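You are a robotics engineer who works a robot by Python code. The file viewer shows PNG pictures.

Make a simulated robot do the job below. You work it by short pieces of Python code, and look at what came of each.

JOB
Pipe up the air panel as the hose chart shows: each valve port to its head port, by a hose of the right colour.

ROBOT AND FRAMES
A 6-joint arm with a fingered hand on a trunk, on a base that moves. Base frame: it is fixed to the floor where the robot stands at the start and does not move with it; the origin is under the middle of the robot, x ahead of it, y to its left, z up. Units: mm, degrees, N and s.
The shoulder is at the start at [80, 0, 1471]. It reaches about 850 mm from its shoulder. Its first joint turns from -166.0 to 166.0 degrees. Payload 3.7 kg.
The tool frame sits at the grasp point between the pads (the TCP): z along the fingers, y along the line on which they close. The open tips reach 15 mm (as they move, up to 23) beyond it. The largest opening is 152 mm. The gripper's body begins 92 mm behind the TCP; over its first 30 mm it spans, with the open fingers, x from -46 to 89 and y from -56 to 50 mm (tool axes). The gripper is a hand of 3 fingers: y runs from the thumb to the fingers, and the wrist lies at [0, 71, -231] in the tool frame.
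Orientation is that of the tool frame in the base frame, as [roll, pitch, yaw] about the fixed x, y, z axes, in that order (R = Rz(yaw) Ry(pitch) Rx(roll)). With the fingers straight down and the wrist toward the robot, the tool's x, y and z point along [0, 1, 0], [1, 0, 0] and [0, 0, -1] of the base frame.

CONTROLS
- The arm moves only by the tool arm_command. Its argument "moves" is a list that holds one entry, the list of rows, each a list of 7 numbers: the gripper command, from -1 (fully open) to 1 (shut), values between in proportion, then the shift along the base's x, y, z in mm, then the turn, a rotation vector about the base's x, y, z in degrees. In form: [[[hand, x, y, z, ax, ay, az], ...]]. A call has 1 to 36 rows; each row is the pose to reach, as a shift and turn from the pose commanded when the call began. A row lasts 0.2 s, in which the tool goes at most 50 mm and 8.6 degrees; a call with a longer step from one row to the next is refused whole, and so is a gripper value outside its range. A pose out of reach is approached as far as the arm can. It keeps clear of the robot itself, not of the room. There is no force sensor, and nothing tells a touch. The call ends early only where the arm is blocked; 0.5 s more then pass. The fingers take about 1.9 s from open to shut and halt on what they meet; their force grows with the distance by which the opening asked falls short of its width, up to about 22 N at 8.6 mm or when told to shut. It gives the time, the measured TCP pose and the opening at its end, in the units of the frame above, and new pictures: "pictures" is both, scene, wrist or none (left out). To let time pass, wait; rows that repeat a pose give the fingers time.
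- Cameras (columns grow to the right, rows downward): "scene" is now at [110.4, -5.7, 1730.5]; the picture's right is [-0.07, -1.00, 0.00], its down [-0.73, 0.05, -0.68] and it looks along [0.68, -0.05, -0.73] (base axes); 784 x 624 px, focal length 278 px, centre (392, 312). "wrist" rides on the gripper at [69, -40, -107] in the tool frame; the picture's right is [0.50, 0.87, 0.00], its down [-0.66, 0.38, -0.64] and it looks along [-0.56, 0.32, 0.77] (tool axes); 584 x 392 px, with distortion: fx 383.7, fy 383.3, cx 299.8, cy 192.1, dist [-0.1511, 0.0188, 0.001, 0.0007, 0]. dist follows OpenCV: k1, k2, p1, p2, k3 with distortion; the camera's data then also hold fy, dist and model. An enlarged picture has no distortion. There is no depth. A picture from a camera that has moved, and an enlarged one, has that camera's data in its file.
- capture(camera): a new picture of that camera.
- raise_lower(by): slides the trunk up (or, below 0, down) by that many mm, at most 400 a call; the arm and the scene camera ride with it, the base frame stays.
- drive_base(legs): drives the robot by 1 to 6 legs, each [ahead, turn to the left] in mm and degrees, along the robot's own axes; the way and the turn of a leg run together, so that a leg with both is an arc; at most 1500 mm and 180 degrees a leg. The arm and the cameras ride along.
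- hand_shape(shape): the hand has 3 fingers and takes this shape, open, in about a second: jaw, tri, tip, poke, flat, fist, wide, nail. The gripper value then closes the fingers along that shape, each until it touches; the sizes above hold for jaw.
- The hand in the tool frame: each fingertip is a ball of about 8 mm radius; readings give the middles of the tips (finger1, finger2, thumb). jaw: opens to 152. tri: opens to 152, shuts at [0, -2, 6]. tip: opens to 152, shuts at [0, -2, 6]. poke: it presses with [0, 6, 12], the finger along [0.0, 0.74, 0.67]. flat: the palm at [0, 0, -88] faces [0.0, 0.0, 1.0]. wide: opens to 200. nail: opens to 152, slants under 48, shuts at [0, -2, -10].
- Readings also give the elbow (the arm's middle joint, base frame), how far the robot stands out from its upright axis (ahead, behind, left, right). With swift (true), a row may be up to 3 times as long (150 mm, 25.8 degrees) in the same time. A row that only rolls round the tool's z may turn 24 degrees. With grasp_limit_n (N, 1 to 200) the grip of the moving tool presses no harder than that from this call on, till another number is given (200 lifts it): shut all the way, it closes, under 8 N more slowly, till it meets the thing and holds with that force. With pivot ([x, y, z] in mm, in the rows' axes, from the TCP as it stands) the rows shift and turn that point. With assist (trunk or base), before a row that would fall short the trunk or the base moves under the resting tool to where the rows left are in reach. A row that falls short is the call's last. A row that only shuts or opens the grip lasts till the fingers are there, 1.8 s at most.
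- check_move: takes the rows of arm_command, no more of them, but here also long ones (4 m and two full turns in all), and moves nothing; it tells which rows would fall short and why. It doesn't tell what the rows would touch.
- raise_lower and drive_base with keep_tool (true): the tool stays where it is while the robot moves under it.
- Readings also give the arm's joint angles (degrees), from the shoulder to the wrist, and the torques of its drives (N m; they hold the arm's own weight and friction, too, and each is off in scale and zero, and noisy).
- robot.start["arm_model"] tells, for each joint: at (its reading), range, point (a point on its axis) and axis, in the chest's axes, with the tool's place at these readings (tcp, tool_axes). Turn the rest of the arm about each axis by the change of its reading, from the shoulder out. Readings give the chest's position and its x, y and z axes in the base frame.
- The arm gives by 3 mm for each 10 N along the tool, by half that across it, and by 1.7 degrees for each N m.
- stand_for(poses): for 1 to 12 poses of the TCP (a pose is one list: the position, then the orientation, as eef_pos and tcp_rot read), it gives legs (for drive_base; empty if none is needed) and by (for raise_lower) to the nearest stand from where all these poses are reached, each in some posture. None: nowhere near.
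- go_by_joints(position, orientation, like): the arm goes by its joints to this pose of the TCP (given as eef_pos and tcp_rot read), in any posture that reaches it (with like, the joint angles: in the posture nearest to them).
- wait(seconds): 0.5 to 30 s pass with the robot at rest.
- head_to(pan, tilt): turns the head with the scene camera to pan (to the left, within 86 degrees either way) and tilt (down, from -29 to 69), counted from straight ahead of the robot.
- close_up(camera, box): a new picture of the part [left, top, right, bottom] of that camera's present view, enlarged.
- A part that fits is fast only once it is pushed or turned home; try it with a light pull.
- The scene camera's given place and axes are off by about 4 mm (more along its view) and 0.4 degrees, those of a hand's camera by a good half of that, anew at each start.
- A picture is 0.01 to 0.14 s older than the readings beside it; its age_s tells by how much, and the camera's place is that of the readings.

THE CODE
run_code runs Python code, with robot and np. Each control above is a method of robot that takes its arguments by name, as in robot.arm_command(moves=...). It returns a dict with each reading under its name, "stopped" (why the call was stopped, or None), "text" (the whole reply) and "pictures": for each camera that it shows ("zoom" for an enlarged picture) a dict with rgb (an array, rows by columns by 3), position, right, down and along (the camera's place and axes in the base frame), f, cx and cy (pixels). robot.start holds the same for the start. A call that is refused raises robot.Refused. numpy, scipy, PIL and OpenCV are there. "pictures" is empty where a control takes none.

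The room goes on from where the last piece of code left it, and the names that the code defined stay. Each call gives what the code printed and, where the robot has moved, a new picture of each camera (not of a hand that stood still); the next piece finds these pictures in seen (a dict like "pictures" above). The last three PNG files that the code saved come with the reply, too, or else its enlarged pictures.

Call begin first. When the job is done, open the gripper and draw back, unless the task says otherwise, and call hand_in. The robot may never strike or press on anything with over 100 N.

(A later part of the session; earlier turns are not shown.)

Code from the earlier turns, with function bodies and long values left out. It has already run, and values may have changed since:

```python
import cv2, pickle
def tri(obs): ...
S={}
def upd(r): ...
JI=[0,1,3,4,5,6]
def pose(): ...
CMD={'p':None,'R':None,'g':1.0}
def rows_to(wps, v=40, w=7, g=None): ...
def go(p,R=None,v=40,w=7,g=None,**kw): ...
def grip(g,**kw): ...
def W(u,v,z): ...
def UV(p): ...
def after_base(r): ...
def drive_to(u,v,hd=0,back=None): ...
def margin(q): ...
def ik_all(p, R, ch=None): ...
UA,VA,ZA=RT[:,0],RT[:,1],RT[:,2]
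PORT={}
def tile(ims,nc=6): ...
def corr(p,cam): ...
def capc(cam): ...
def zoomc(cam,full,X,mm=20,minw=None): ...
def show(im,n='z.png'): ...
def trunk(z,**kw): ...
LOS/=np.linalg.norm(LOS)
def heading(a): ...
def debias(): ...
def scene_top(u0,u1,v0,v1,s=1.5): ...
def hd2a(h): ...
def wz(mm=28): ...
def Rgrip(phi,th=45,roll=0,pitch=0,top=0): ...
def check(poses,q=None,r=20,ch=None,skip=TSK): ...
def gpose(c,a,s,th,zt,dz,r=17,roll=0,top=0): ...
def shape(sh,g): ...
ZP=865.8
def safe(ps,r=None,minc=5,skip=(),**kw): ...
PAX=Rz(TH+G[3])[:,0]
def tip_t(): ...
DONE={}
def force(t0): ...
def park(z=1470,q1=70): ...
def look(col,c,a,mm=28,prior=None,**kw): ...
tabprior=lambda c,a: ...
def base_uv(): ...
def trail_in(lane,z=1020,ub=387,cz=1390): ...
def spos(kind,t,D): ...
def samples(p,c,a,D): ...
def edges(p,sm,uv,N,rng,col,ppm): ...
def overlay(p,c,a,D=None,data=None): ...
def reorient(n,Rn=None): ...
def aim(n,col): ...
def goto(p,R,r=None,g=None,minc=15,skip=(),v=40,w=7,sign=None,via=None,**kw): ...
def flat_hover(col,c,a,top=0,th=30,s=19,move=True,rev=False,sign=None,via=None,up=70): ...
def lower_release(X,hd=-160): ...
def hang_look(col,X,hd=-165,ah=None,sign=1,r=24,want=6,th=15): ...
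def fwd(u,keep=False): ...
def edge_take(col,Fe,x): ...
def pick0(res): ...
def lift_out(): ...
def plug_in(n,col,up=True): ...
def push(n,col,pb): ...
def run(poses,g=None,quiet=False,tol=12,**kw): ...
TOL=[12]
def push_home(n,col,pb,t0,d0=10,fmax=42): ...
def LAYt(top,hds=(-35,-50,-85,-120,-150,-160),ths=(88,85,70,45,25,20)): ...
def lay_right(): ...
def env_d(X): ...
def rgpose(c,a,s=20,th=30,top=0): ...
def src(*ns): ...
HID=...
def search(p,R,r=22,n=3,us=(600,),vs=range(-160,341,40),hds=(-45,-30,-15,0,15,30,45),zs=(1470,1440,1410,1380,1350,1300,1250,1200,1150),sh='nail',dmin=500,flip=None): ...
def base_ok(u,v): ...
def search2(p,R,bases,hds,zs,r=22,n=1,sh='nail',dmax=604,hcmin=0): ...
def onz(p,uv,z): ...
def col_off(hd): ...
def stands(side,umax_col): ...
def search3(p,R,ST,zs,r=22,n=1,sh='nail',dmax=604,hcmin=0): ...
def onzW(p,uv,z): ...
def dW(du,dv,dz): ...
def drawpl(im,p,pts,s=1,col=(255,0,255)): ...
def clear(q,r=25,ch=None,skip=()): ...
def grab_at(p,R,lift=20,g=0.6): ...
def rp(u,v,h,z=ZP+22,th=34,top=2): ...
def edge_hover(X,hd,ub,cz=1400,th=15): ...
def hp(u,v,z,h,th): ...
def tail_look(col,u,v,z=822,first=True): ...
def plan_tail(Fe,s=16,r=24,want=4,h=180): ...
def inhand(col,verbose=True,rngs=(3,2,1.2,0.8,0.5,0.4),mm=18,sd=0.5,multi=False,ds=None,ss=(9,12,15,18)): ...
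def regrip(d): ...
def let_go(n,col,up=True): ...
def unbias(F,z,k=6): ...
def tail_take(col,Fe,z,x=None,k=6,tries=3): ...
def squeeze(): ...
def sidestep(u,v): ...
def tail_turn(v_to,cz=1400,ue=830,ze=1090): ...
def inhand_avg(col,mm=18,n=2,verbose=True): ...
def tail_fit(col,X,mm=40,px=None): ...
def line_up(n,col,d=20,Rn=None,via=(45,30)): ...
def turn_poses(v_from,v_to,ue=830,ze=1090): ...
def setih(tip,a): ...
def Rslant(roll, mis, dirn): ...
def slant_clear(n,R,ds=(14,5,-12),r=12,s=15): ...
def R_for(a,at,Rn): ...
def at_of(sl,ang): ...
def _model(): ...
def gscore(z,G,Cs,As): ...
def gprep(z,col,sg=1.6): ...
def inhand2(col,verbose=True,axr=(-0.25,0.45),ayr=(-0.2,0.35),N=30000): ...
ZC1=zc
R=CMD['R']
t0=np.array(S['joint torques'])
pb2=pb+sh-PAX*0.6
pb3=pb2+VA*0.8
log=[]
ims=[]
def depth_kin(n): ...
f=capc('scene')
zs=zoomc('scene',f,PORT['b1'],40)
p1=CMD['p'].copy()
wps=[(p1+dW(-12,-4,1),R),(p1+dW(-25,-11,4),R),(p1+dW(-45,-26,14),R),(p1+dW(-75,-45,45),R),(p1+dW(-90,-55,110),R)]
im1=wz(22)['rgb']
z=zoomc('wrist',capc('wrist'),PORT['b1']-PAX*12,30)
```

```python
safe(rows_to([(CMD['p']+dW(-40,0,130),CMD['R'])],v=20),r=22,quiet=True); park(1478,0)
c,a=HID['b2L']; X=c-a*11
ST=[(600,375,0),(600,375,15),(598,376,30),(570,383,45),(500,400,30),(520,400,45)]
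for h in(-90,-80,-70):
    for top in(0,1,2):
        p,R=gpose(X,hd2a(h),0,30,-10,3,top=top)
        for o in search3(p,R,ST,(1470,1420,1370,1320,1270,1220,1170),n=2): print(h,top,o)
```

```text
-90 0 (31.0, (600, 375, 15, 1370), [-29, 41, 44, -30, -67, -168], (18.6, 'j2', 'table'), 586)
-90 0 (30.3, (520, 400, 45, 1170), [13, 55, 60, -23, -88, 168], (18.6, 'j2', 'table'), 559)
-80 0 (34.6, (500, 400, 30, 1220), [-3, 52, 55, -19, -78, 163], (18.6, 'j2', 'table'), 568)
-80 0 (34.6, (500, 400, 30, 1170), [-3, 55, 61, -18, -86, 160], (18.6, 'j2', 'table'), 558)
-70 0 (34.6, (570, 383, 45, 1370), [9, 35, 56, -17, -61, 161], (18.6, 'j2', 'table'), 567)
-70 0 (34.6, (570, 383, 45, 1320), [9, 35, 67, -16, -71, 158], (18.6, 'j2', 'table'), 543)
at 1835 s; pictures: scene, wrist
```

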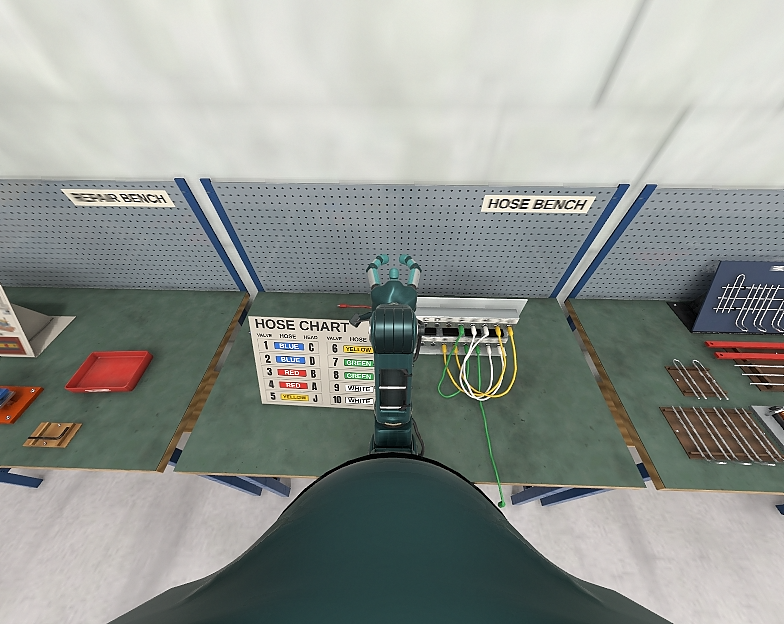

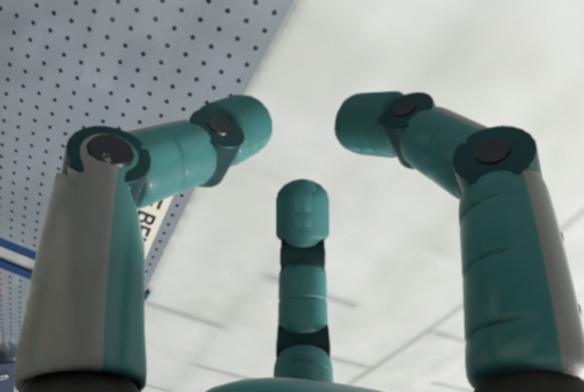

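```python
p,R=gpose(X,hd2a(-70),0,30,-10,3,top=0)
print(search3(p,R,[(595,372,20)],(1470,1420,1370,1320,1270),n=3))
fwd(200); drive_to(260,370,0,back=False); fwd(480); print(base_uv())
```

```text
[(30.7, (595, 372, 20, 1370), [-23, 33, 59, -20, -64, 168], (18.6, 'j2', 'table'), 560), (29.7, (595, 372, 20, 1420), [-23, 36, 43, 157, 52, -6], (18.6, 'j2', 'table'), 587), (22.6, (595, 372, 20, 1320), [-23, 33, 70, -19, -75, 164], (6.6, 'fore', 'chart'), 536)]
base uv [202.13 117.93] hd 1.4 stop None chest z 1478.9 out [601.0, 268.0, 304.0, 304.0]
[[0, 75.67093758143005], [258.6306528538976, 0], [0, -77.07093758143006]]
base uv [260.35 379.63] hd 0.5 stop None chest z 1478.7 out [601.0, 268.0, 304.0, 304.0]
base uv [471.67 378.77] hd 0.2 stop None chest z 1478.3 out [604.0, 268.0, 304.0, 304.0]
(array([471.67, 378.77]), 0.19999999999998863)
at 1848 s; pictures: scene, wrist
```

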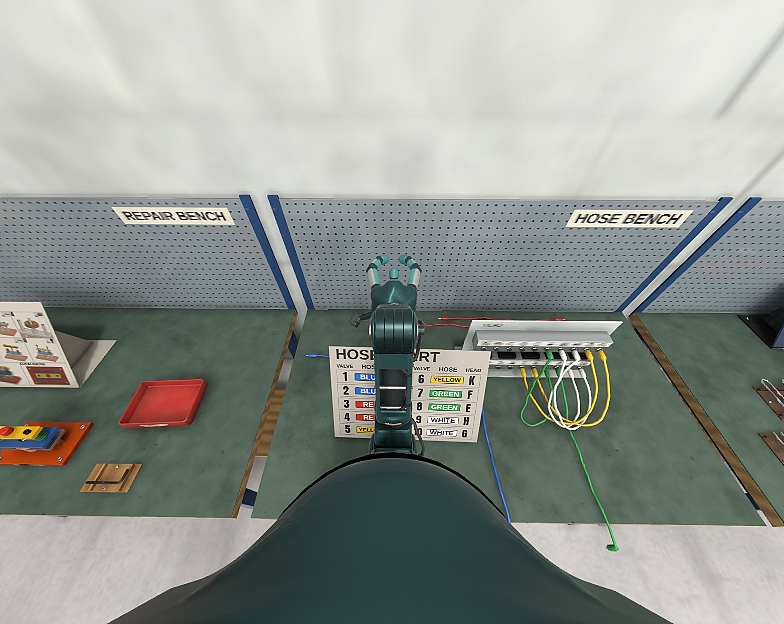

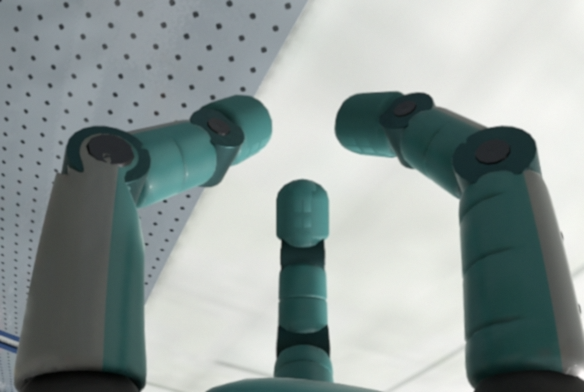

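```python
park(1478,-50); fwd(590); f=capc('scene')
ZC2=corr(robot.close_up(camera='scene',box=[290,310,530,500])['pictures']['zoom'],'scene'); show(ZC2['rgb'],'arm.png')
show(scene_top(1050,1340,100,800,1.2))
```

```text
base uv [594.31 378.1 ] hd 0.4 stop None chest z 1478.5 out [438.0, 268.0, 416.0, 304.0]
at 1852 s; pictures: scene, wrist, arm.png, z.png
```

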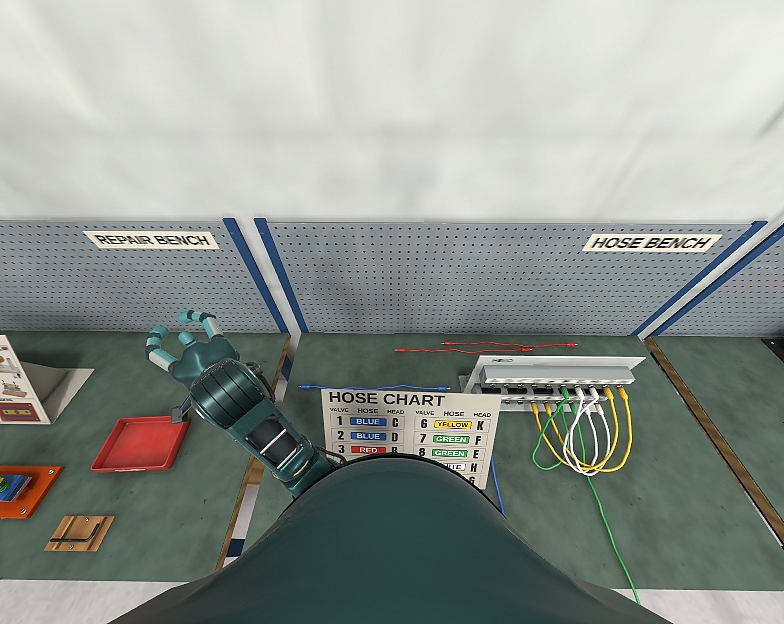

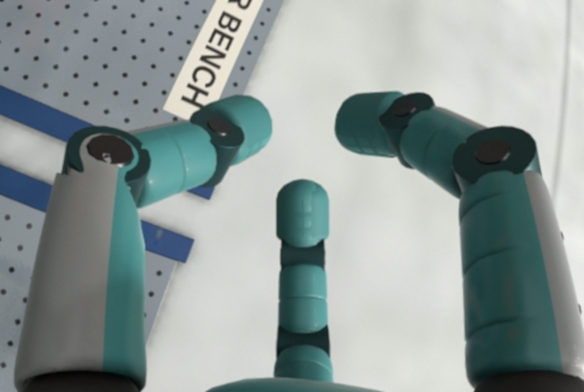

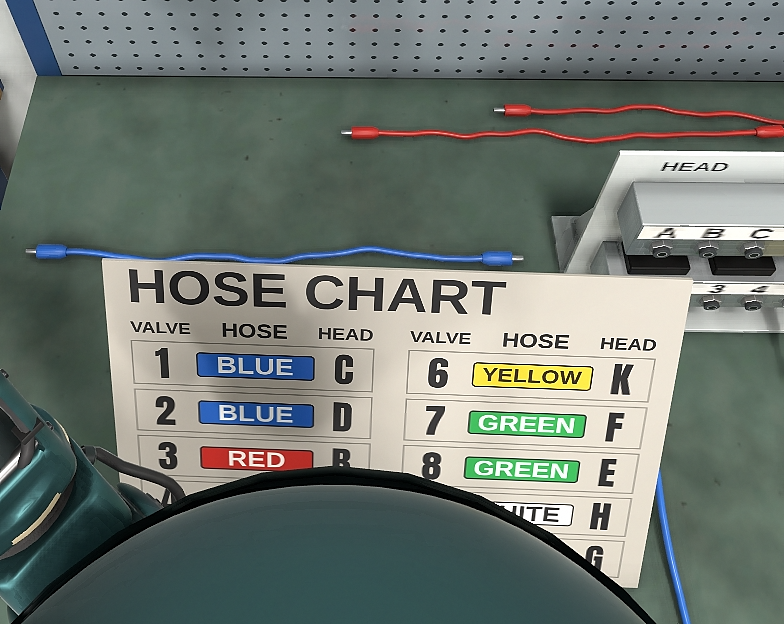

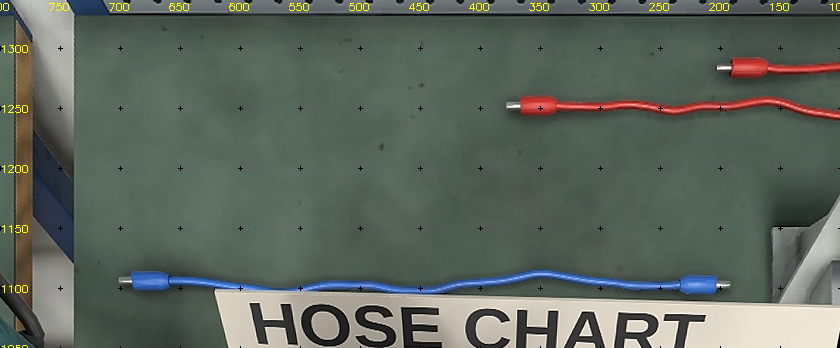

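```python
Xc,e=tri([(ZC1,362,86),(ZC2,692,281)]); print('top right',UV(Xc),e); print('top left',onzW(ZC2,(103,259),Xc[2]))
after_base(robot.drive_base(legs=[[0,20]])); trunk(1400); shape('nail',0.55)
c,a=W(1106,690,ZP),hd2a(90); X=c-a*11
pg,Rg=gpose(X,hd2a(-68),0,30,-10,3,top=0)
print([np.round(q[JI]).astype(int).tolist() for q in ik_all(pg,Rg)])
goto(pg+[0,0,90],Rg,sign=1,minc=8,quiet=True); debias()
safe(rows_to([(pg-Rg@LOS*26+[0,0,4],Rg)],v=12),r=25,minc=5,quiet=True); debias()
Ft,z=look('b',c,a,prior=tabprior,rngs=(6,4,2.5,1.5,1.0,0.6,0.4)); print(UV(Ft['c']),heading(Ft['a']),S['joint angles']); show(overlay(z,Ft['c'],Ft['a']))
```

```text
top right [ 966.98  130.09 1124.74] [0.5817098860085035, 0.581709886008328]
top left [ 979.22  548.79 1124.74]
base uv [593.2  380.84] hd 20.4 stop None chest z 1477.8 out [439.0, 268.0, 416.0, 304.0]
[[-22, 33, 53, -20, -57, 167]]
fit inl 103 / 105 [8, 29, 7, 44, 14, 1] rms 0.1 
[1106.52  686.85  865.78] 89.01733760217257 [-21.4, 34.9, 0.0, 55.7, -19.0, -61.0, 165.0]
at 1867 s; pictures: scene, wrist, z.png
```

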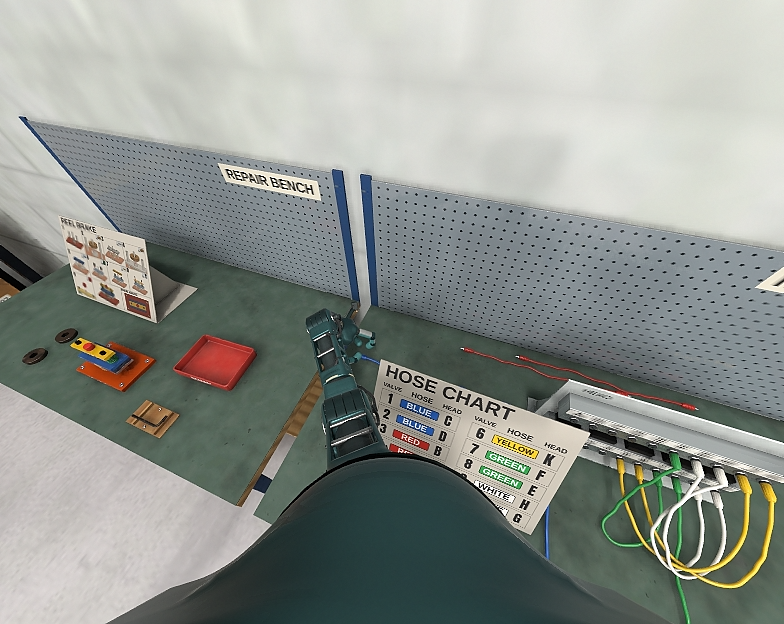

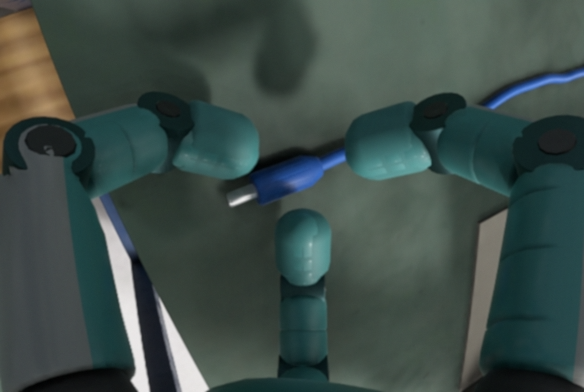

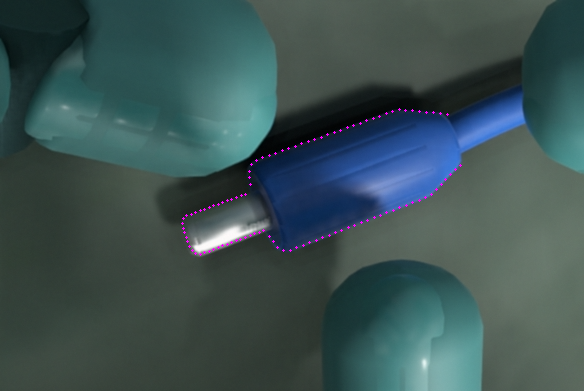

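```python
c,a=Ft['c'],Ft['a']; pg,Rg=gpose(c-a*11,hd2a(-70),0,30,-10,3,top=0); print(check(rows_to([(pg,Rg)],v=8),r=23))
grab_at(pg,Rg,lift=25); show(wz(30)['rgb'])
```

```text
{'q': [-21, 33, 53, -21, -58, 169], 'margin': 2.9, 'err': 0.0, 'clear': (18.2, 'j2', 'table'), 'jump': 1.2}
touch at 1.0 dtq -2.7 meas dz 2.7
closed 13.3 [[8.7, 4.6, -10.0], [-12.7, 7.4, -10.4], [0.3, -15.8, -11.1]]
held 12.9 [[9.3, 5.3, -9.2], [-12.7, 7.4, -10.4], [-0.4, -17.2, -11.2]]
at 1874 s; pictures: scene, wrist, z.png
```

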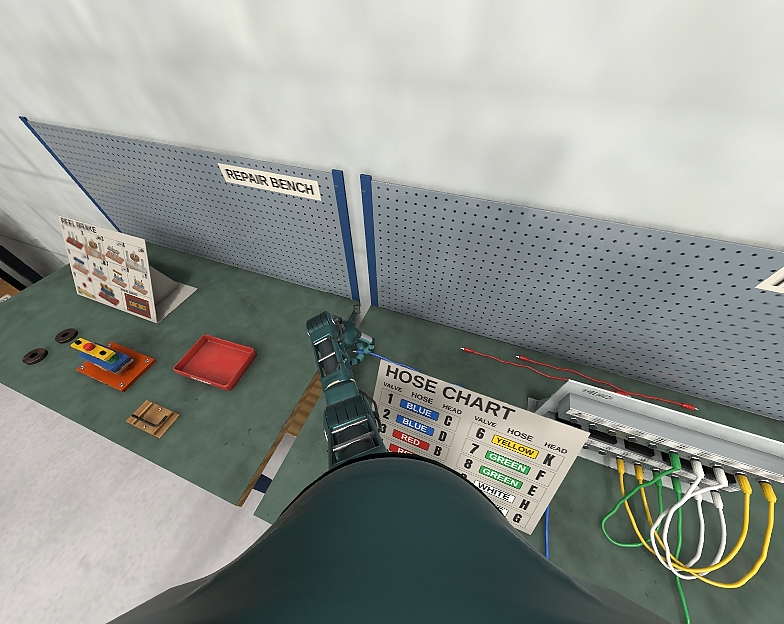

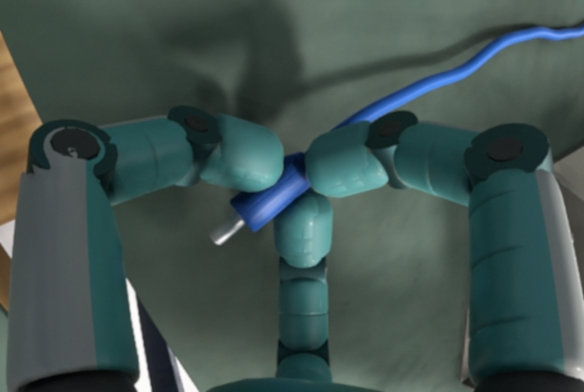

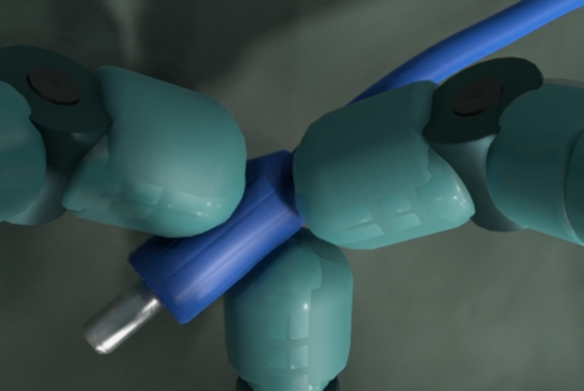

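```python
trunk(1478)
LIFT=[(W(1100,680,1020),Rgrip(-55,35)),(W(1095,665,1150),Rgrip(-35,45)),(W(1090,655,1280),Rgrip(-10,55)),(W(1085,655,1400),Rgrip(10,65))]
print(check(rows_to(LIFT,v=18,w=4),r=14))
safe(rows_to(LIFT,v=18,w=4),r=14,quiet=True); print(S['grip_width'],S['fingertips']); upd(robot.wait(seconds=1)); show(wz(35)['rgb'])
```

```text
{'q': [-12, 47, 141, 26, -115, 89], 'margin': 0.0, 'err': 105.3, 'clear': (69.9, 'fore', 'chart'), 'jump': 5.6}
Traceback (most recent call last):
  File "code237", line 4, in <module>
    safe(rows_to(LIFT,v=18,w=4),r=14,quiet=True); print(S['grip_width'],S['fingertips']); upd(robot.wait(seconds=1)); show(wz(35)['rgb'])
    ~~~~^^^^^^^^^^^^^^^^^^^^^^^^^^^^^^^^^^^^^^^^
  File "code61", line 4, in safe
    if ck['err']>1 or ck['clear'][0]<minc or ck['jump']>25: raise RuntimeError(str(ck))
                                                            ^^^^^^^^^^^^^^^^^^^^^^^^^^^
RuntimeError: {'q': [-12, 47, 141, 26, -115, 89], 'margin': 0.0, 'err': 105.3, 'clear': (69.9, 'fore', 'chart'), 'jump': 5.6}
at 1876 s; pictures: scene, wrist
```

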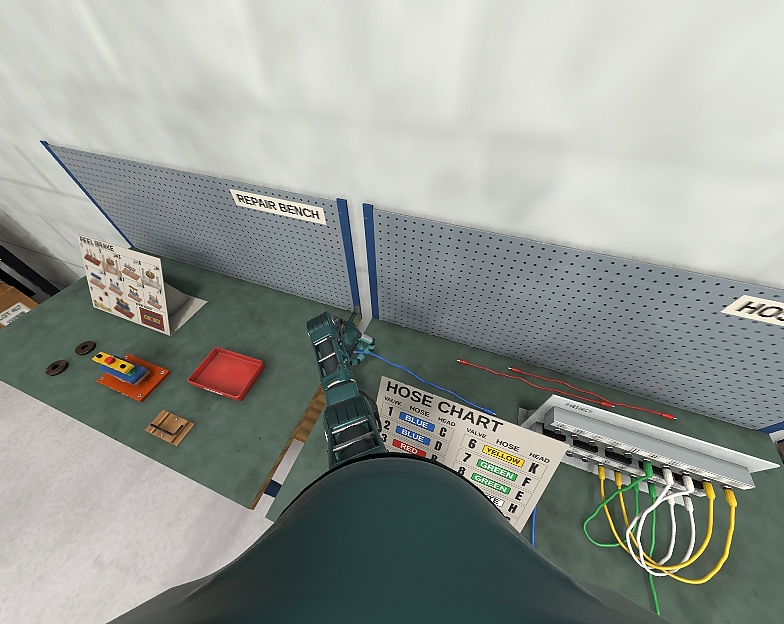

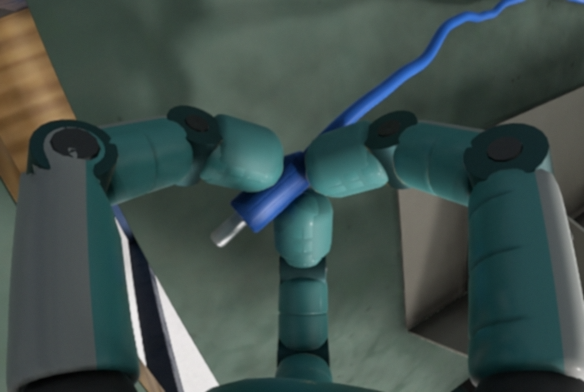

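```python
for u in(1090,1150,1200):
    for h in(-70,-55,-40,-20):
        for th in range(30,91,5):
            qs=[q for q in ik_all(W(u,655,1395),Rgrip(h,th)) if abs(q[0])<100 and margin(q)>4 and q[5]<0]
            if qs: print(u,h,th,np.round(qs[0][JI]),clear(qs[0],14)); break
```

```text
1090 -70 70 [ -35.   60.   78.  -61. -110.  125.] (203.4, 'j2', 'peg')
1090 -55 70 [ -36.   53.   96.  -55. -109.  111.] (185.3, 'elbow', 'chart')
1090 -40 70 [ -36.   48.  111.  -45. -111.   98.] (166.2, 'elbow', 'chart')
1090 -20 75 [ -32.   40.  129.  -29. -111.   83.] (137.6, 'elbow', 'chart')
1150 -70 50 [ -25.   70.   71.  -38. -110.  136.] (150.2, 'j2', 'peg')
1150 -55 55 [ -26.   63.   86.  -36. -111.  120.] (161.0, 'j3', 'peg')
1150 -40 65 [ -28.   54.  101.  -34. -108.  102.] (159.9, 'elbow', 'chart')
1150 -20 70 [ -24.   46.  118.  -19. -109.   86.] (122.6, 'elbow', 'chart')
1200 -70 30 [ -14.   78.   60.  -14. -106.  147.] (108.7, 'j3', 'peg')
1200 -55 30 [ -13.   74.   70.   -5. -110.  135.] (117.1, 'j3', 'peg')
1200 -40 50 [ -18.   64.   87.  -16. -110.  112.] (123.5, 'j3', 'peg')
1200 -20 60 [ -16.   55.  104.   -7. -111.   92.] (133.6, 'dist', 'peg')
at 1876 s; pictures: none, as the robot has not moved
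```

```python
(u0,v0),h0=base_uv(); after_base(robot.drive_base(legs=[[0,float(-h0)]],keep_tool=True)); print(S['joint angles'],UV(pose()[0]))
LIFT=[(W(1120,680,1020),Rgrip(-60,32)),(W(1160,665,1150),Rgrip(-58,34)),(W(1190,655,1280),Rgrip(-58,36)),(W(1195,660,1395),Rgrip(-58,38))]
print(check(rows_to(LIFT,v=18,w=4),r=14))
safe(rows_to(LIFT,v=18,w=4),r=14,quiet=True); print(S['grip_width'],S['fingertips']); upd(robot.wait(seconds=1)); show(wz(35)['rgb'])
```

```text
base uv [592.01 381.74] hd -0.3 stop None chest z 1478.2 out [602.0, 268.0, 404.0, 304.0]
[-44.7, 36.2, 0.0, 52.9, -21.7, -61.5, 170.8] [1109.45  666.83  966.5 ]
{'q': [-40, 75, 64, -18, -105, 136], 'margin': 4.8, 'err': 0.0, 'clear': (67.2, 'fore', 'chart'), 'jump': 3.6}
12.2 [[9.0, 5.8, -12.0], [-12.4, 7.0, -9.1], [0.1, -15.7, -10.0]]
at 1887 s; pictures: scene, wrist, z.png
```

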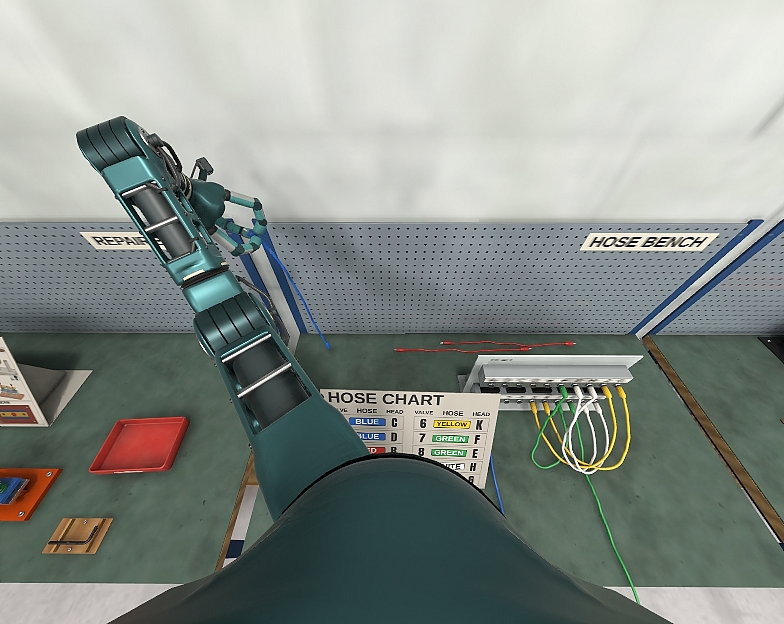

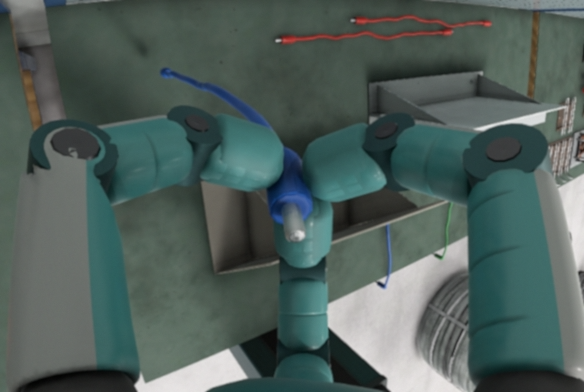

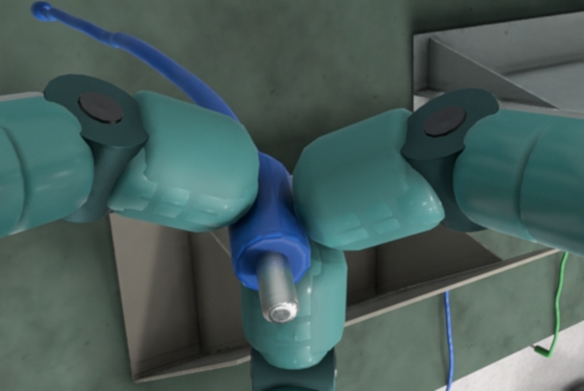

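```python
safe(rows_to([(W(1160,705,1400),Rgrip(-58,38))],v=15),r=14,quiet=True)
fwd(300); print(S['grip_width'],S['fingertips']); i1=wz(35)['rgb']
fwd(-20); print(S['grip_width'],S['fingertips']); show(tile([i1,wz(35)['rgb']],2))
```

```text
base uv [312.95 382.17] hd 0.1 stop None chest z 1479.6 out [630.0, 268.0, 446.0, 304.0]
12.2 [[8.4, 3.8, -12.0], [-12.6, 6.9, -10.2], [-0.7, -16.9, -9.4]]
base uv [-17.12 378.02] hd 1.0 stop None chest z 1476.8 out [634.0, 268.0, 446.0, 304.0]
12.4 [[8.4, 3.8, -12.0], [-12.6, 6.9, -10.2], [-0.7, -16.9, -9.4]]
at 1897 s; pictures: scene, wrist, z.png
```

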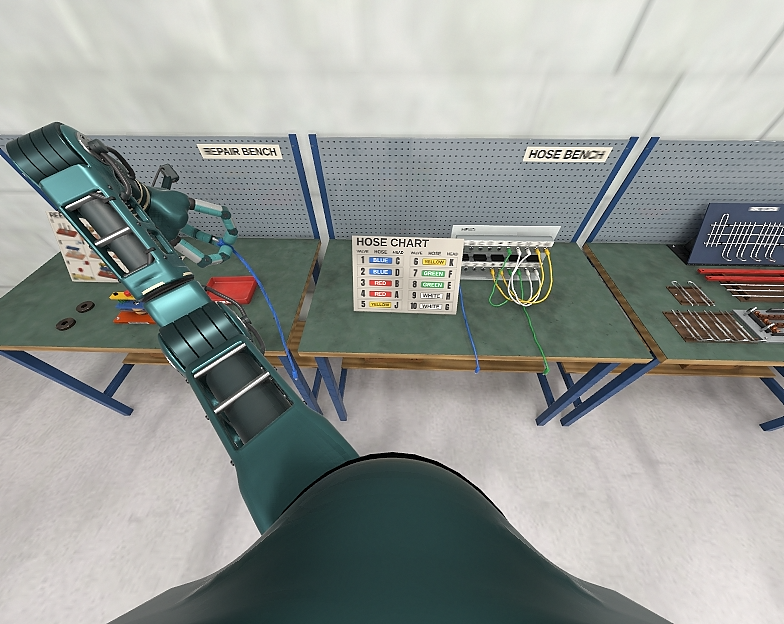

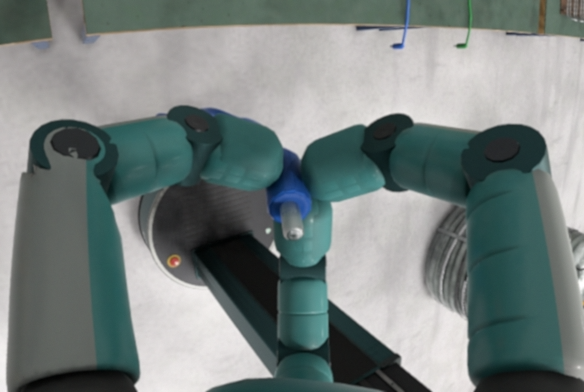

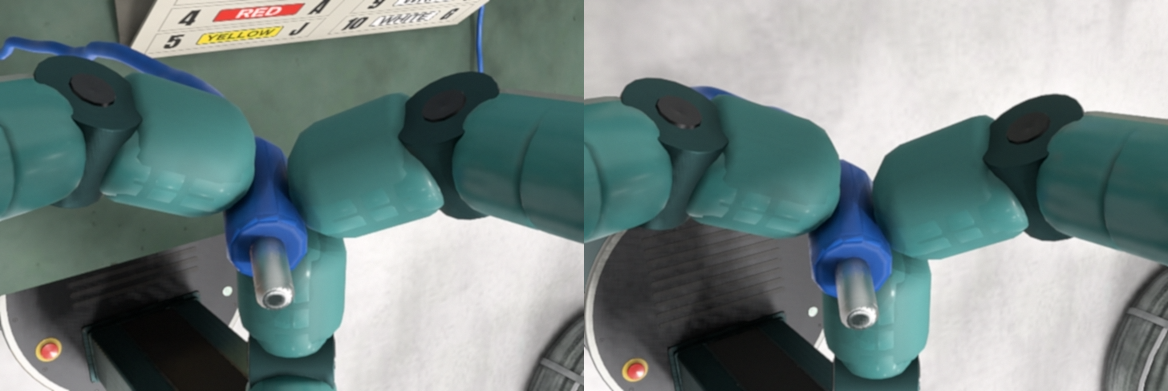

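```python
f=capc('wrist'); print('coil',onzW(f,(470,270),100),onzW(f,(430,270),100))
f=capc('scene'); z1=robot.close_up(camera='scene',box=[170,205,300,309])['pictures']['zoom']; z2=robot.close_up(camera='scene',box=[230,300,360,404])['pictures']['zoom']
show(cv2.resize(np.hstack([z1['rgb'],z2['rgb']]),None,fx=0.75,fy=0.75))
```

```text
coil [-1018.2  -1526.64   100.  ] [ -825.34 -1041.42   100.  ]
at 1901 s; pictures: z.png
```

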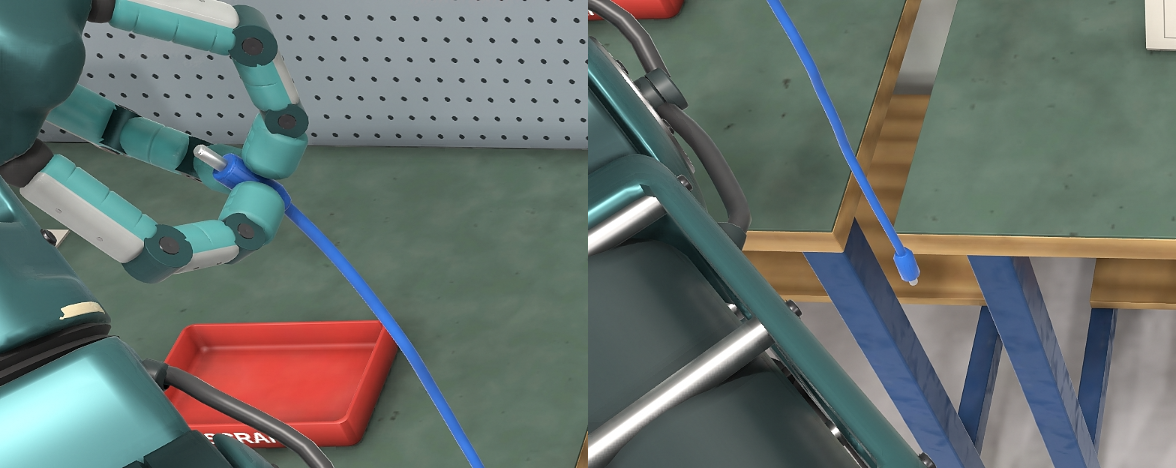

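```python
drive_to(-20,-115,0,back=False); print(S['grip_width'])
(u0,v0),h0=base_uv()
def rpose(u,v,z,h,th): return (W(u,v,z),Rgrip(h,th))
q=np.array(S['joint angles'],float); print(q)
tgt=None
for h in(-100,-110,-120,-130):
    for th in(38,45,52,60):
        qs=[q for q in ik_all(W(u0+590,-425,1395),Rgrip(h,th)) if abs(q[0])<100 and margin(q)>4 and q[5]<0]
        if qs: print(h,th,np.round(qs[0][JI])); break
for h in(0,20,40,60,80):
    for th in(38,45,52,60,70):
        qs=[q for q in ik_all(W(u0+590,-425,1395),Rgrip(h,th)) if abs(q[0])<100 and margin(q)>4 and q[5]<0]
        if qs: print(h,th,np.round(qs[0][JI])); break
```

```text
[[0, -91.33457001197797], [493.0280340820315, 0], [0, 90.33457001197797]]
base uv [ -13.93 -103.01] hd 5.9 stop None chest z 1479.2 out [630.0, 268.0, 446.0, 304.0]
12.1
[ -46.1   75.7    0.    63.3  -21.2 -106.4  140.4]
-100 38 [  30.   71.   74.   -5. -109.  121.]
-110 38 [  29.   74.   66.  -11. -105.  129.]
-120 38 [  28.   78.   57.  -18. -101.  138.]
-130 38 [ 27.  83.  44. -23. -97. 148.]
at 1912 s; pictures: scene, wrist
```

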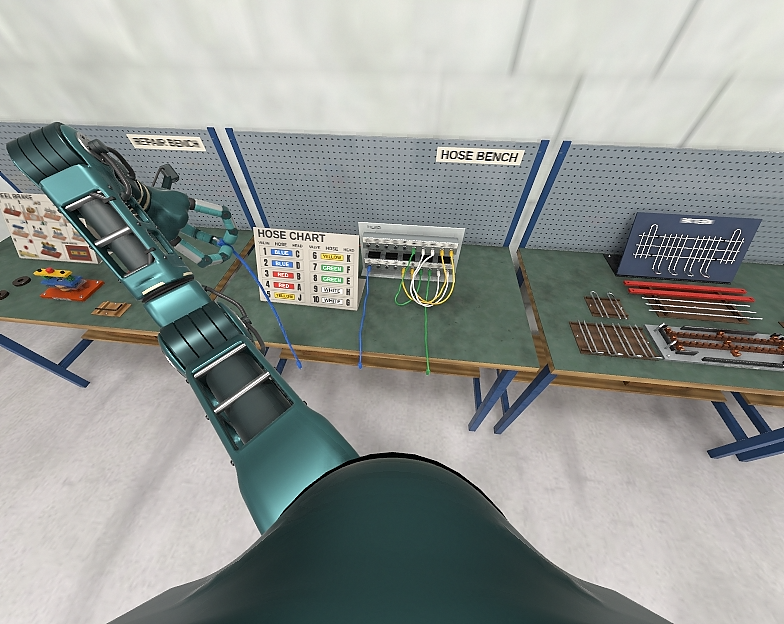

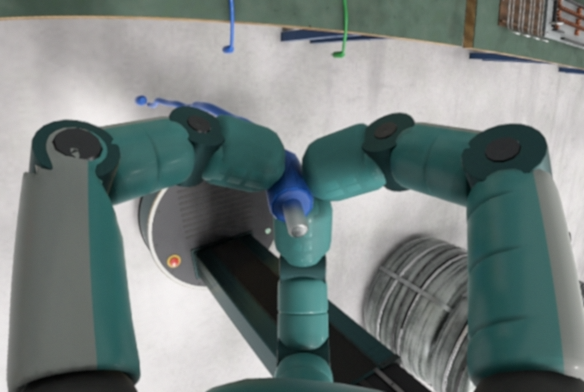

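```python
(u0,v0),h0=base_uv(); after_base(robot.drive_base(legs=[[0,float(-h0)]])); (u0,v0),h0=base_uv()
goto(W(u0+600,-375,1400),Rgrip(-100,38),v=25,w=4,sign=1,quiet=True); debias(); upd(robot.wait(seconds=1.5))
fwd(420); upd(robot.wait(seconds=2)); print(UV(pose()[0]),S['grip_width'])
def step(z,h,th,du,v):
    u=UV(CMD['p'])[0]; safe(rows_to([(W(u,v,z),Rgrip(h,th))],v=15,w=4),r=14,quiet=True)
    if du: fwd(base_uv()[0][0]-du)
step(1335,-90,40,110,-385); step(1260,-70,46,110,-400); step(1160,-45,55,90,-415); print(UV(pose()[0]),S['grip_width'])
show(scene_top(520,1150,-600,-200,0.8))
```

```text
base uv [ -11.02 -101.15] hd -0.1 stop None chest z 1477.7 out [631.0, 268.0, 444.0, 304.0]
base uv [420.54 -99.32] hd 1.0 stop None chest z 1478.0 out [703.0, 268.0, 304.0, 306.0]
[1023.21 -366.72 1400.9 ] 12.1
base uv [ 312.63 -100.21] hd 0.5 stop None chest z 1478.4 out [696.0, 268.0, 304.0, 323.0]
base uv [200.77 -98.98] hd 0.9 stop None chest z 1478.1 out [674.0, 268.0, 304.0, 329.0]
base uv [ 117.16 -103.25] hd 0.5 stop None chest z 1478.3 out [614.0, 268.0, 304.0, 341.0]
[ 711.54 -416.29 1161.9 ] 10.7
at 1941 s; pictures: scene, wrist, z.png
```

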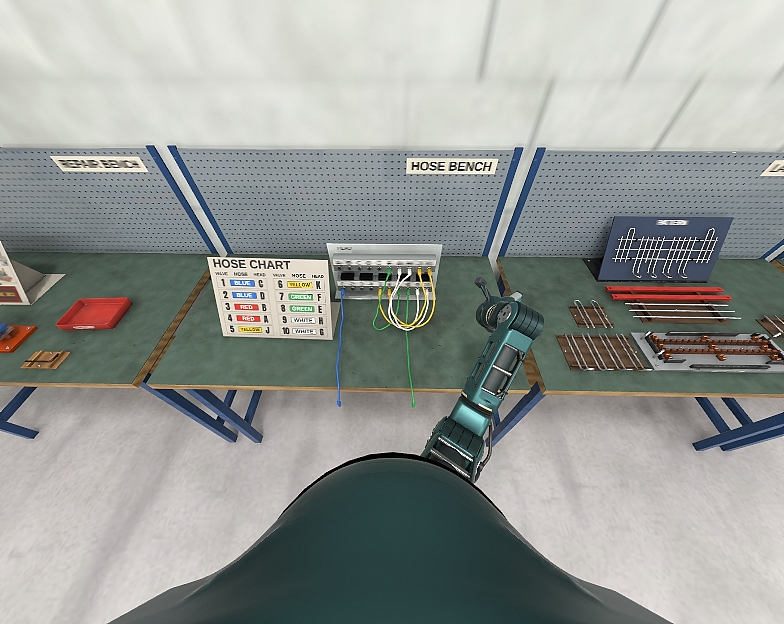

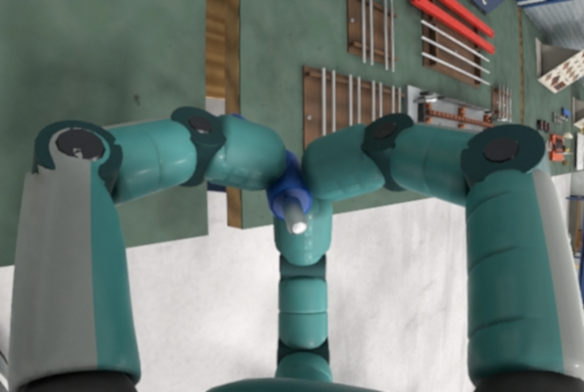

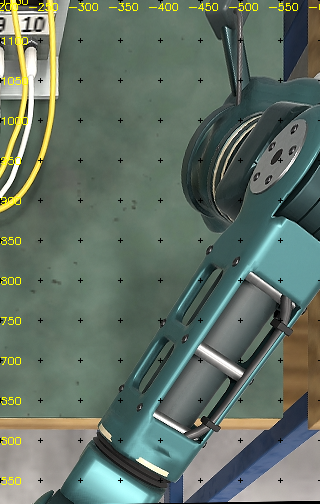

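```python
safe(rows_to([rpose(670,-390,1090,-10,65),rpose(610,-390,990,0,75)],v=15,w=4),r=14,quiet=True); print(S['grip_width'],S['joint angles'])
show(scene_top(520,1150,-650,-200,0.8))
```

```text
11.3 [60.3, 21.5, 0.0, 56.1, 57.8, -92.0, -29.5]
at 1947 s; pictures: scene, wrist, z.png
```

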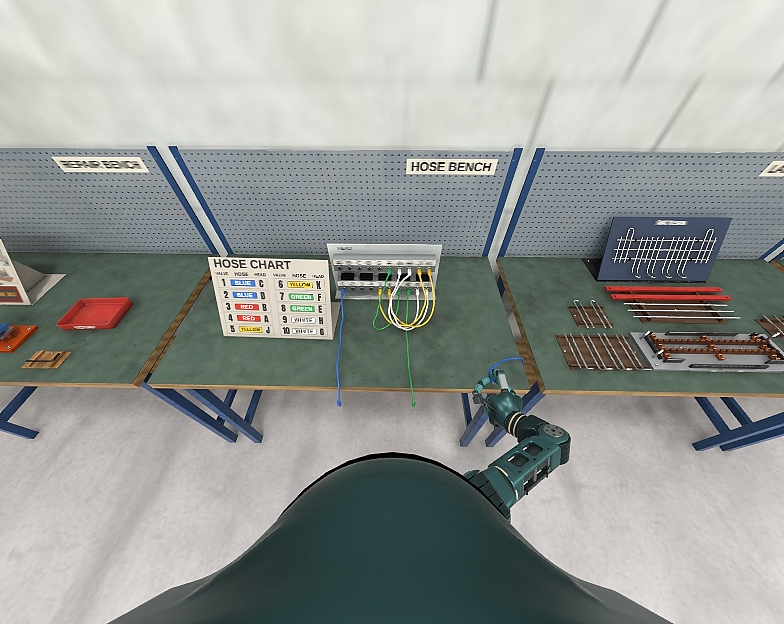

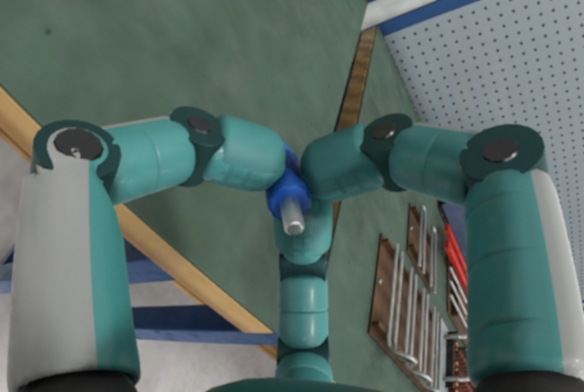

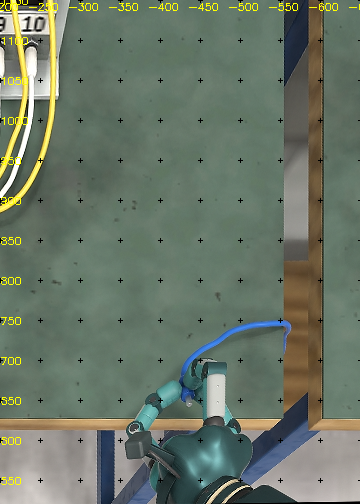

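```python
LIFT=[rpose(660,-460,1090,-20,60),rpose(700,-520,1200,-40,48),rpose(720,-545,1300,-55,40),rpose(725,-550,1400,-65,38)]
print(check(rows_to(LIFT,v=12,w=4),r=14)); t0=np.array(S['joint torques'])
for w_ in LIFT:
    safe(rows_to([w_],v=12,w=4),r=14,quiet=True); print(S['grip_width'],S['fingertips'])
upd(robot.wait(seconds=1)); show(wz(60)['rgb'])
```

```text
{'q': [42, 81, 49, 25, -101, 84], 'margin': 12.9, 'err': 0.0, 'clear': (132.8, 'j2', 'table'), 'jump': 5.3}
11.3 [[7.7, 3.4, -10.9], [-10.3, 6.8, -9.3], [0.1, -15.1, -9.5]]
11.3 [[7.7, 3.4, -10.9], [-10.3, 6.8, -9.3], [0.1, -15.1, -9.5]]
11.3 [[7.7, 3.4, -10.9], [-10.3, 6.8, -9.3], [0.1, -15.1, -9.5]]
11.3 [[7.7, 3.4, -10.9], [-10.3, 6.8, -9.3], [0.1, -15.1, -9.5]]
at 1961 s; pictures: scene, wrist, z.png
```

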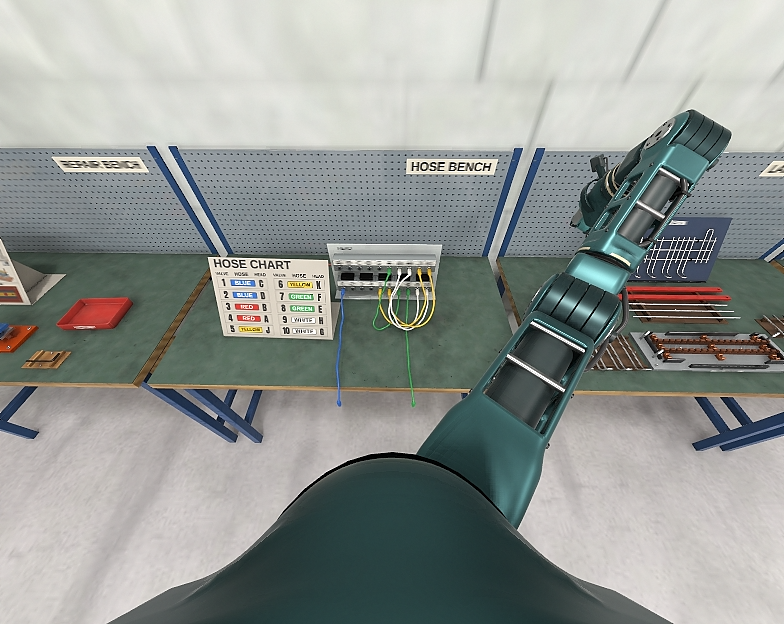

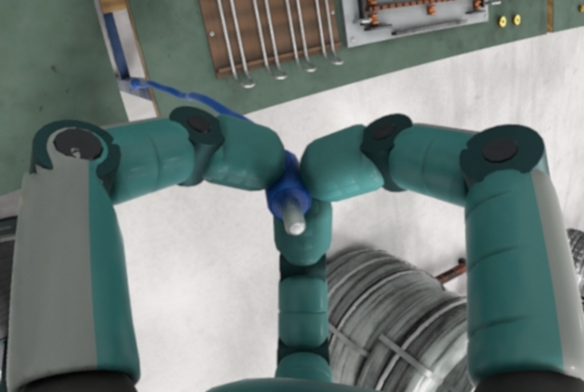

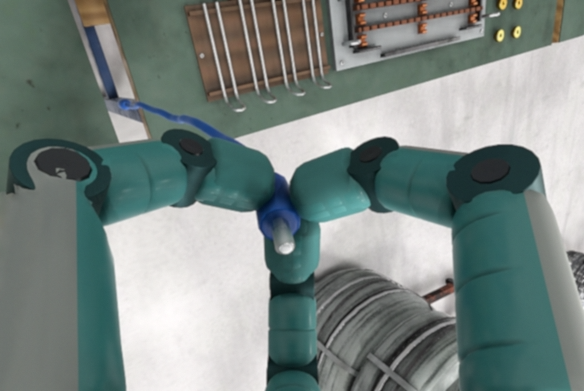

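```python
def r2(u,v,z,h,th): return (W(u,v,z),Rgrip(h,th,top=2))
(u0,v0),h0=base_uv()
p,R=r2(u0+590,-405,1395,-15,12); print([np.round(q[JI]).astype(int).tolist() for q in ik_all(p,R)])
ps=rows_to([(p,R)],v=12,w=4); print(check(ps,r=14)); safe(ps,r=14,quiet=True); debias(); print(S['grip_width'])
fwd(510); upd(robot.wait(seconds=2)); print(UV(pose()[0]),S['grip_width']); show(wz(60)['rgb'])
```

```text
[[35, 69, 83, 16, -102, 171]]
{'q': [35, 69, 83, 16, -102, 171], 'margin': 1.0, 'err': 0.0, 'clear': (469.2, 'j3', 'plate'), 'jump': 5.0}
11.2
base uv [513.91 -93.97] hd 0.5 stop None chest z 1478.6 out [657.0, 268.0, 304.0, 408.0]
[1107.57 -397.59 1393.1 ] 11.0
at 1970 s; pictures: scene, wrist, z.png
```

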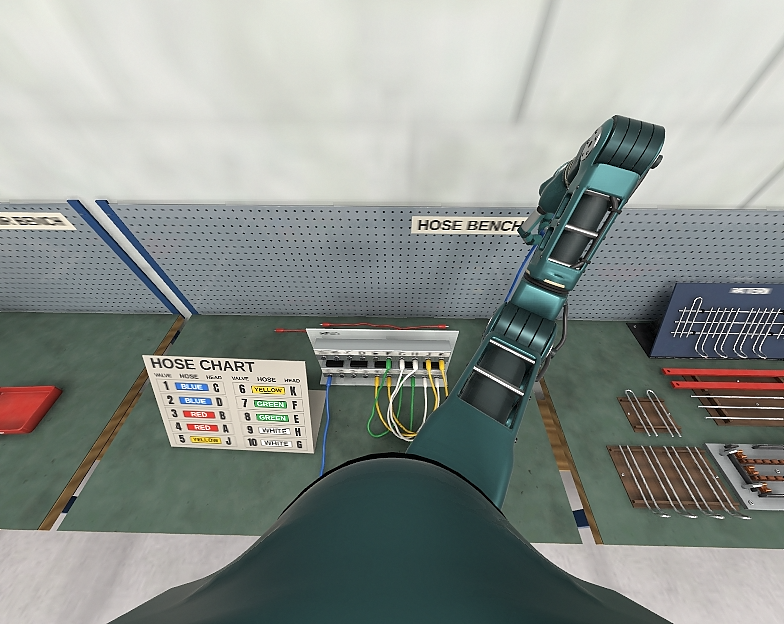

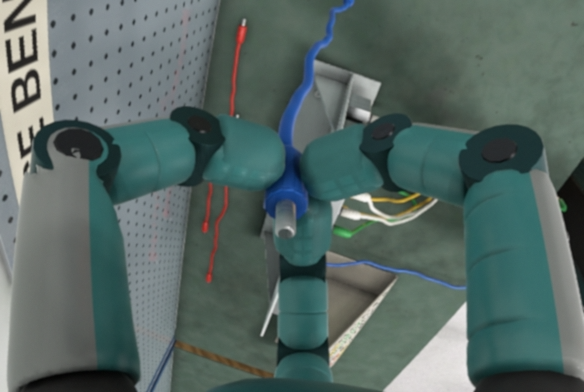

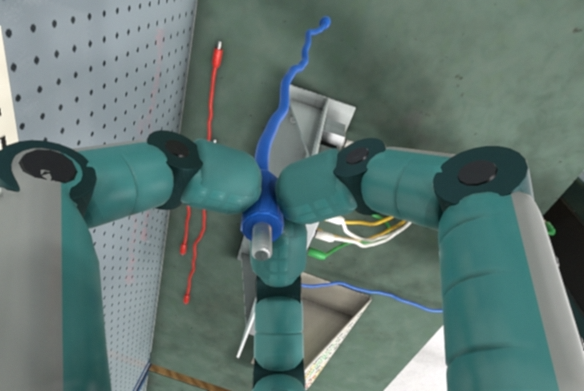

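```python
def step2(z,h,th,du,v=-400):
    u=UV(CMD['p'])[0]; safe(rows_to([r2(u,v,z,h,th)],v=12,w=4),r=14,quiet=True)
    if du: fwd(base_uv()[0][0]-du)
step2(1308,-10,14,165); i1=wz(70)['rgb']
step2(1245,-5,22,110); step2(1165,0,33,90); i2=wz(70)['rgb']; print(UV(pose()[0]),S['grip_width'],S['joint angles'])
show(tile([i1,i2],2))
```

```text
base uv [347.09 -98.56] hd 1.0 stop None chest z 1477.9 out [660.0, 268.0, 304.0, 408.0]
Traceback (most recent call last):
  File "code247", line 4, in <module>
    step2(1308,-10,14,165); i1=wz(70)['rgb']
                               ~~^^^^
  File "code39", line 3, in wz
    pp,RR=pose(); return zoomc('wrist',capc('wrist'),pp+RR@[0,0,ZOFF[0]],mm)
                         ~~~~~^^^^^^^^^^^^^^^^^^^^^^^^^^^^^^^^^^^^^^^^^^^^^^
  File "code25", line 28, in zoomc
    def zoomc(cam,full,X,mm=20,minw=None): return corr(zoom_at(cam,full,X,mm,minw),cam)
                                                       ~~~~~~~^^^^^^^^^^^^^^^^^^^^
  File "code20", line 38, in zoom_at
    return robot.close_up(camera=cam,box=[int(cx-hw),int(cy-hh),int(cx+hw),int(cy+hh)])['pictures']['zoom']
           ~~~~~~~~~~~~~~^^^^^^^^^^^^^^^^^^^^^^^^^^^^^^^^^^^^^^^^^^^^^^^^^^^^^^^^^^^^^^
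Refused: -25 is not a number from 0 to 584
at 1974 s; pictures: scene, wrist
```

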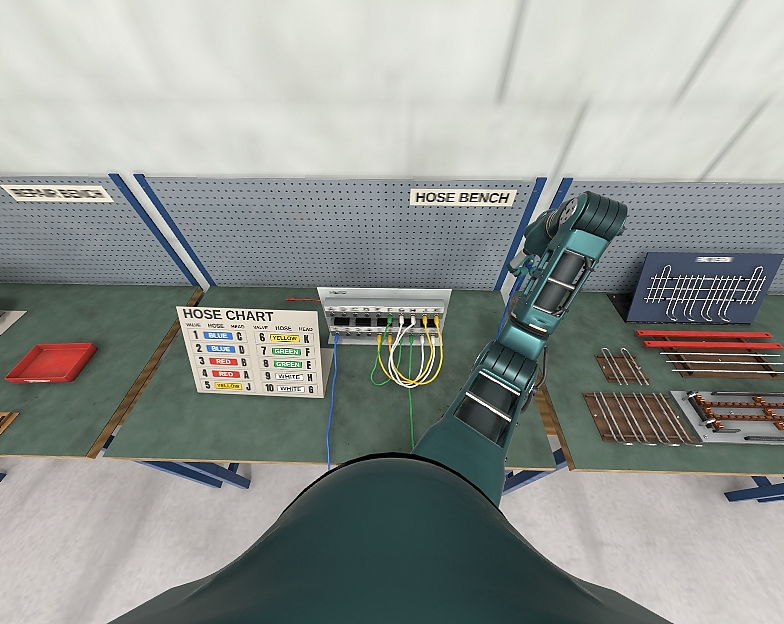

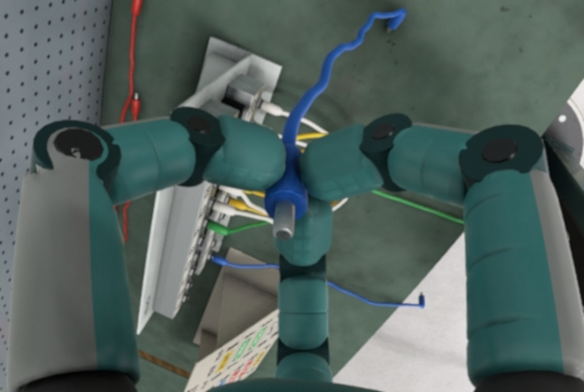

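```python
f=capc('wrist'); print([np.round(onzW(f,(398,20),z)).tolist() for z in(866,890)],UV(pose()[0]))
z=robot.close_up(camera='wrist',box=[300,0,460,107])['pictures']['zoom']; show(z['rgb'])
```

```text
[[907.0, -401.0, 866.0], [909.0, -404.0, 890.0]] [ 949.88 -399.8  1306.6 ]
at 1977 s; pictures: z.png
```

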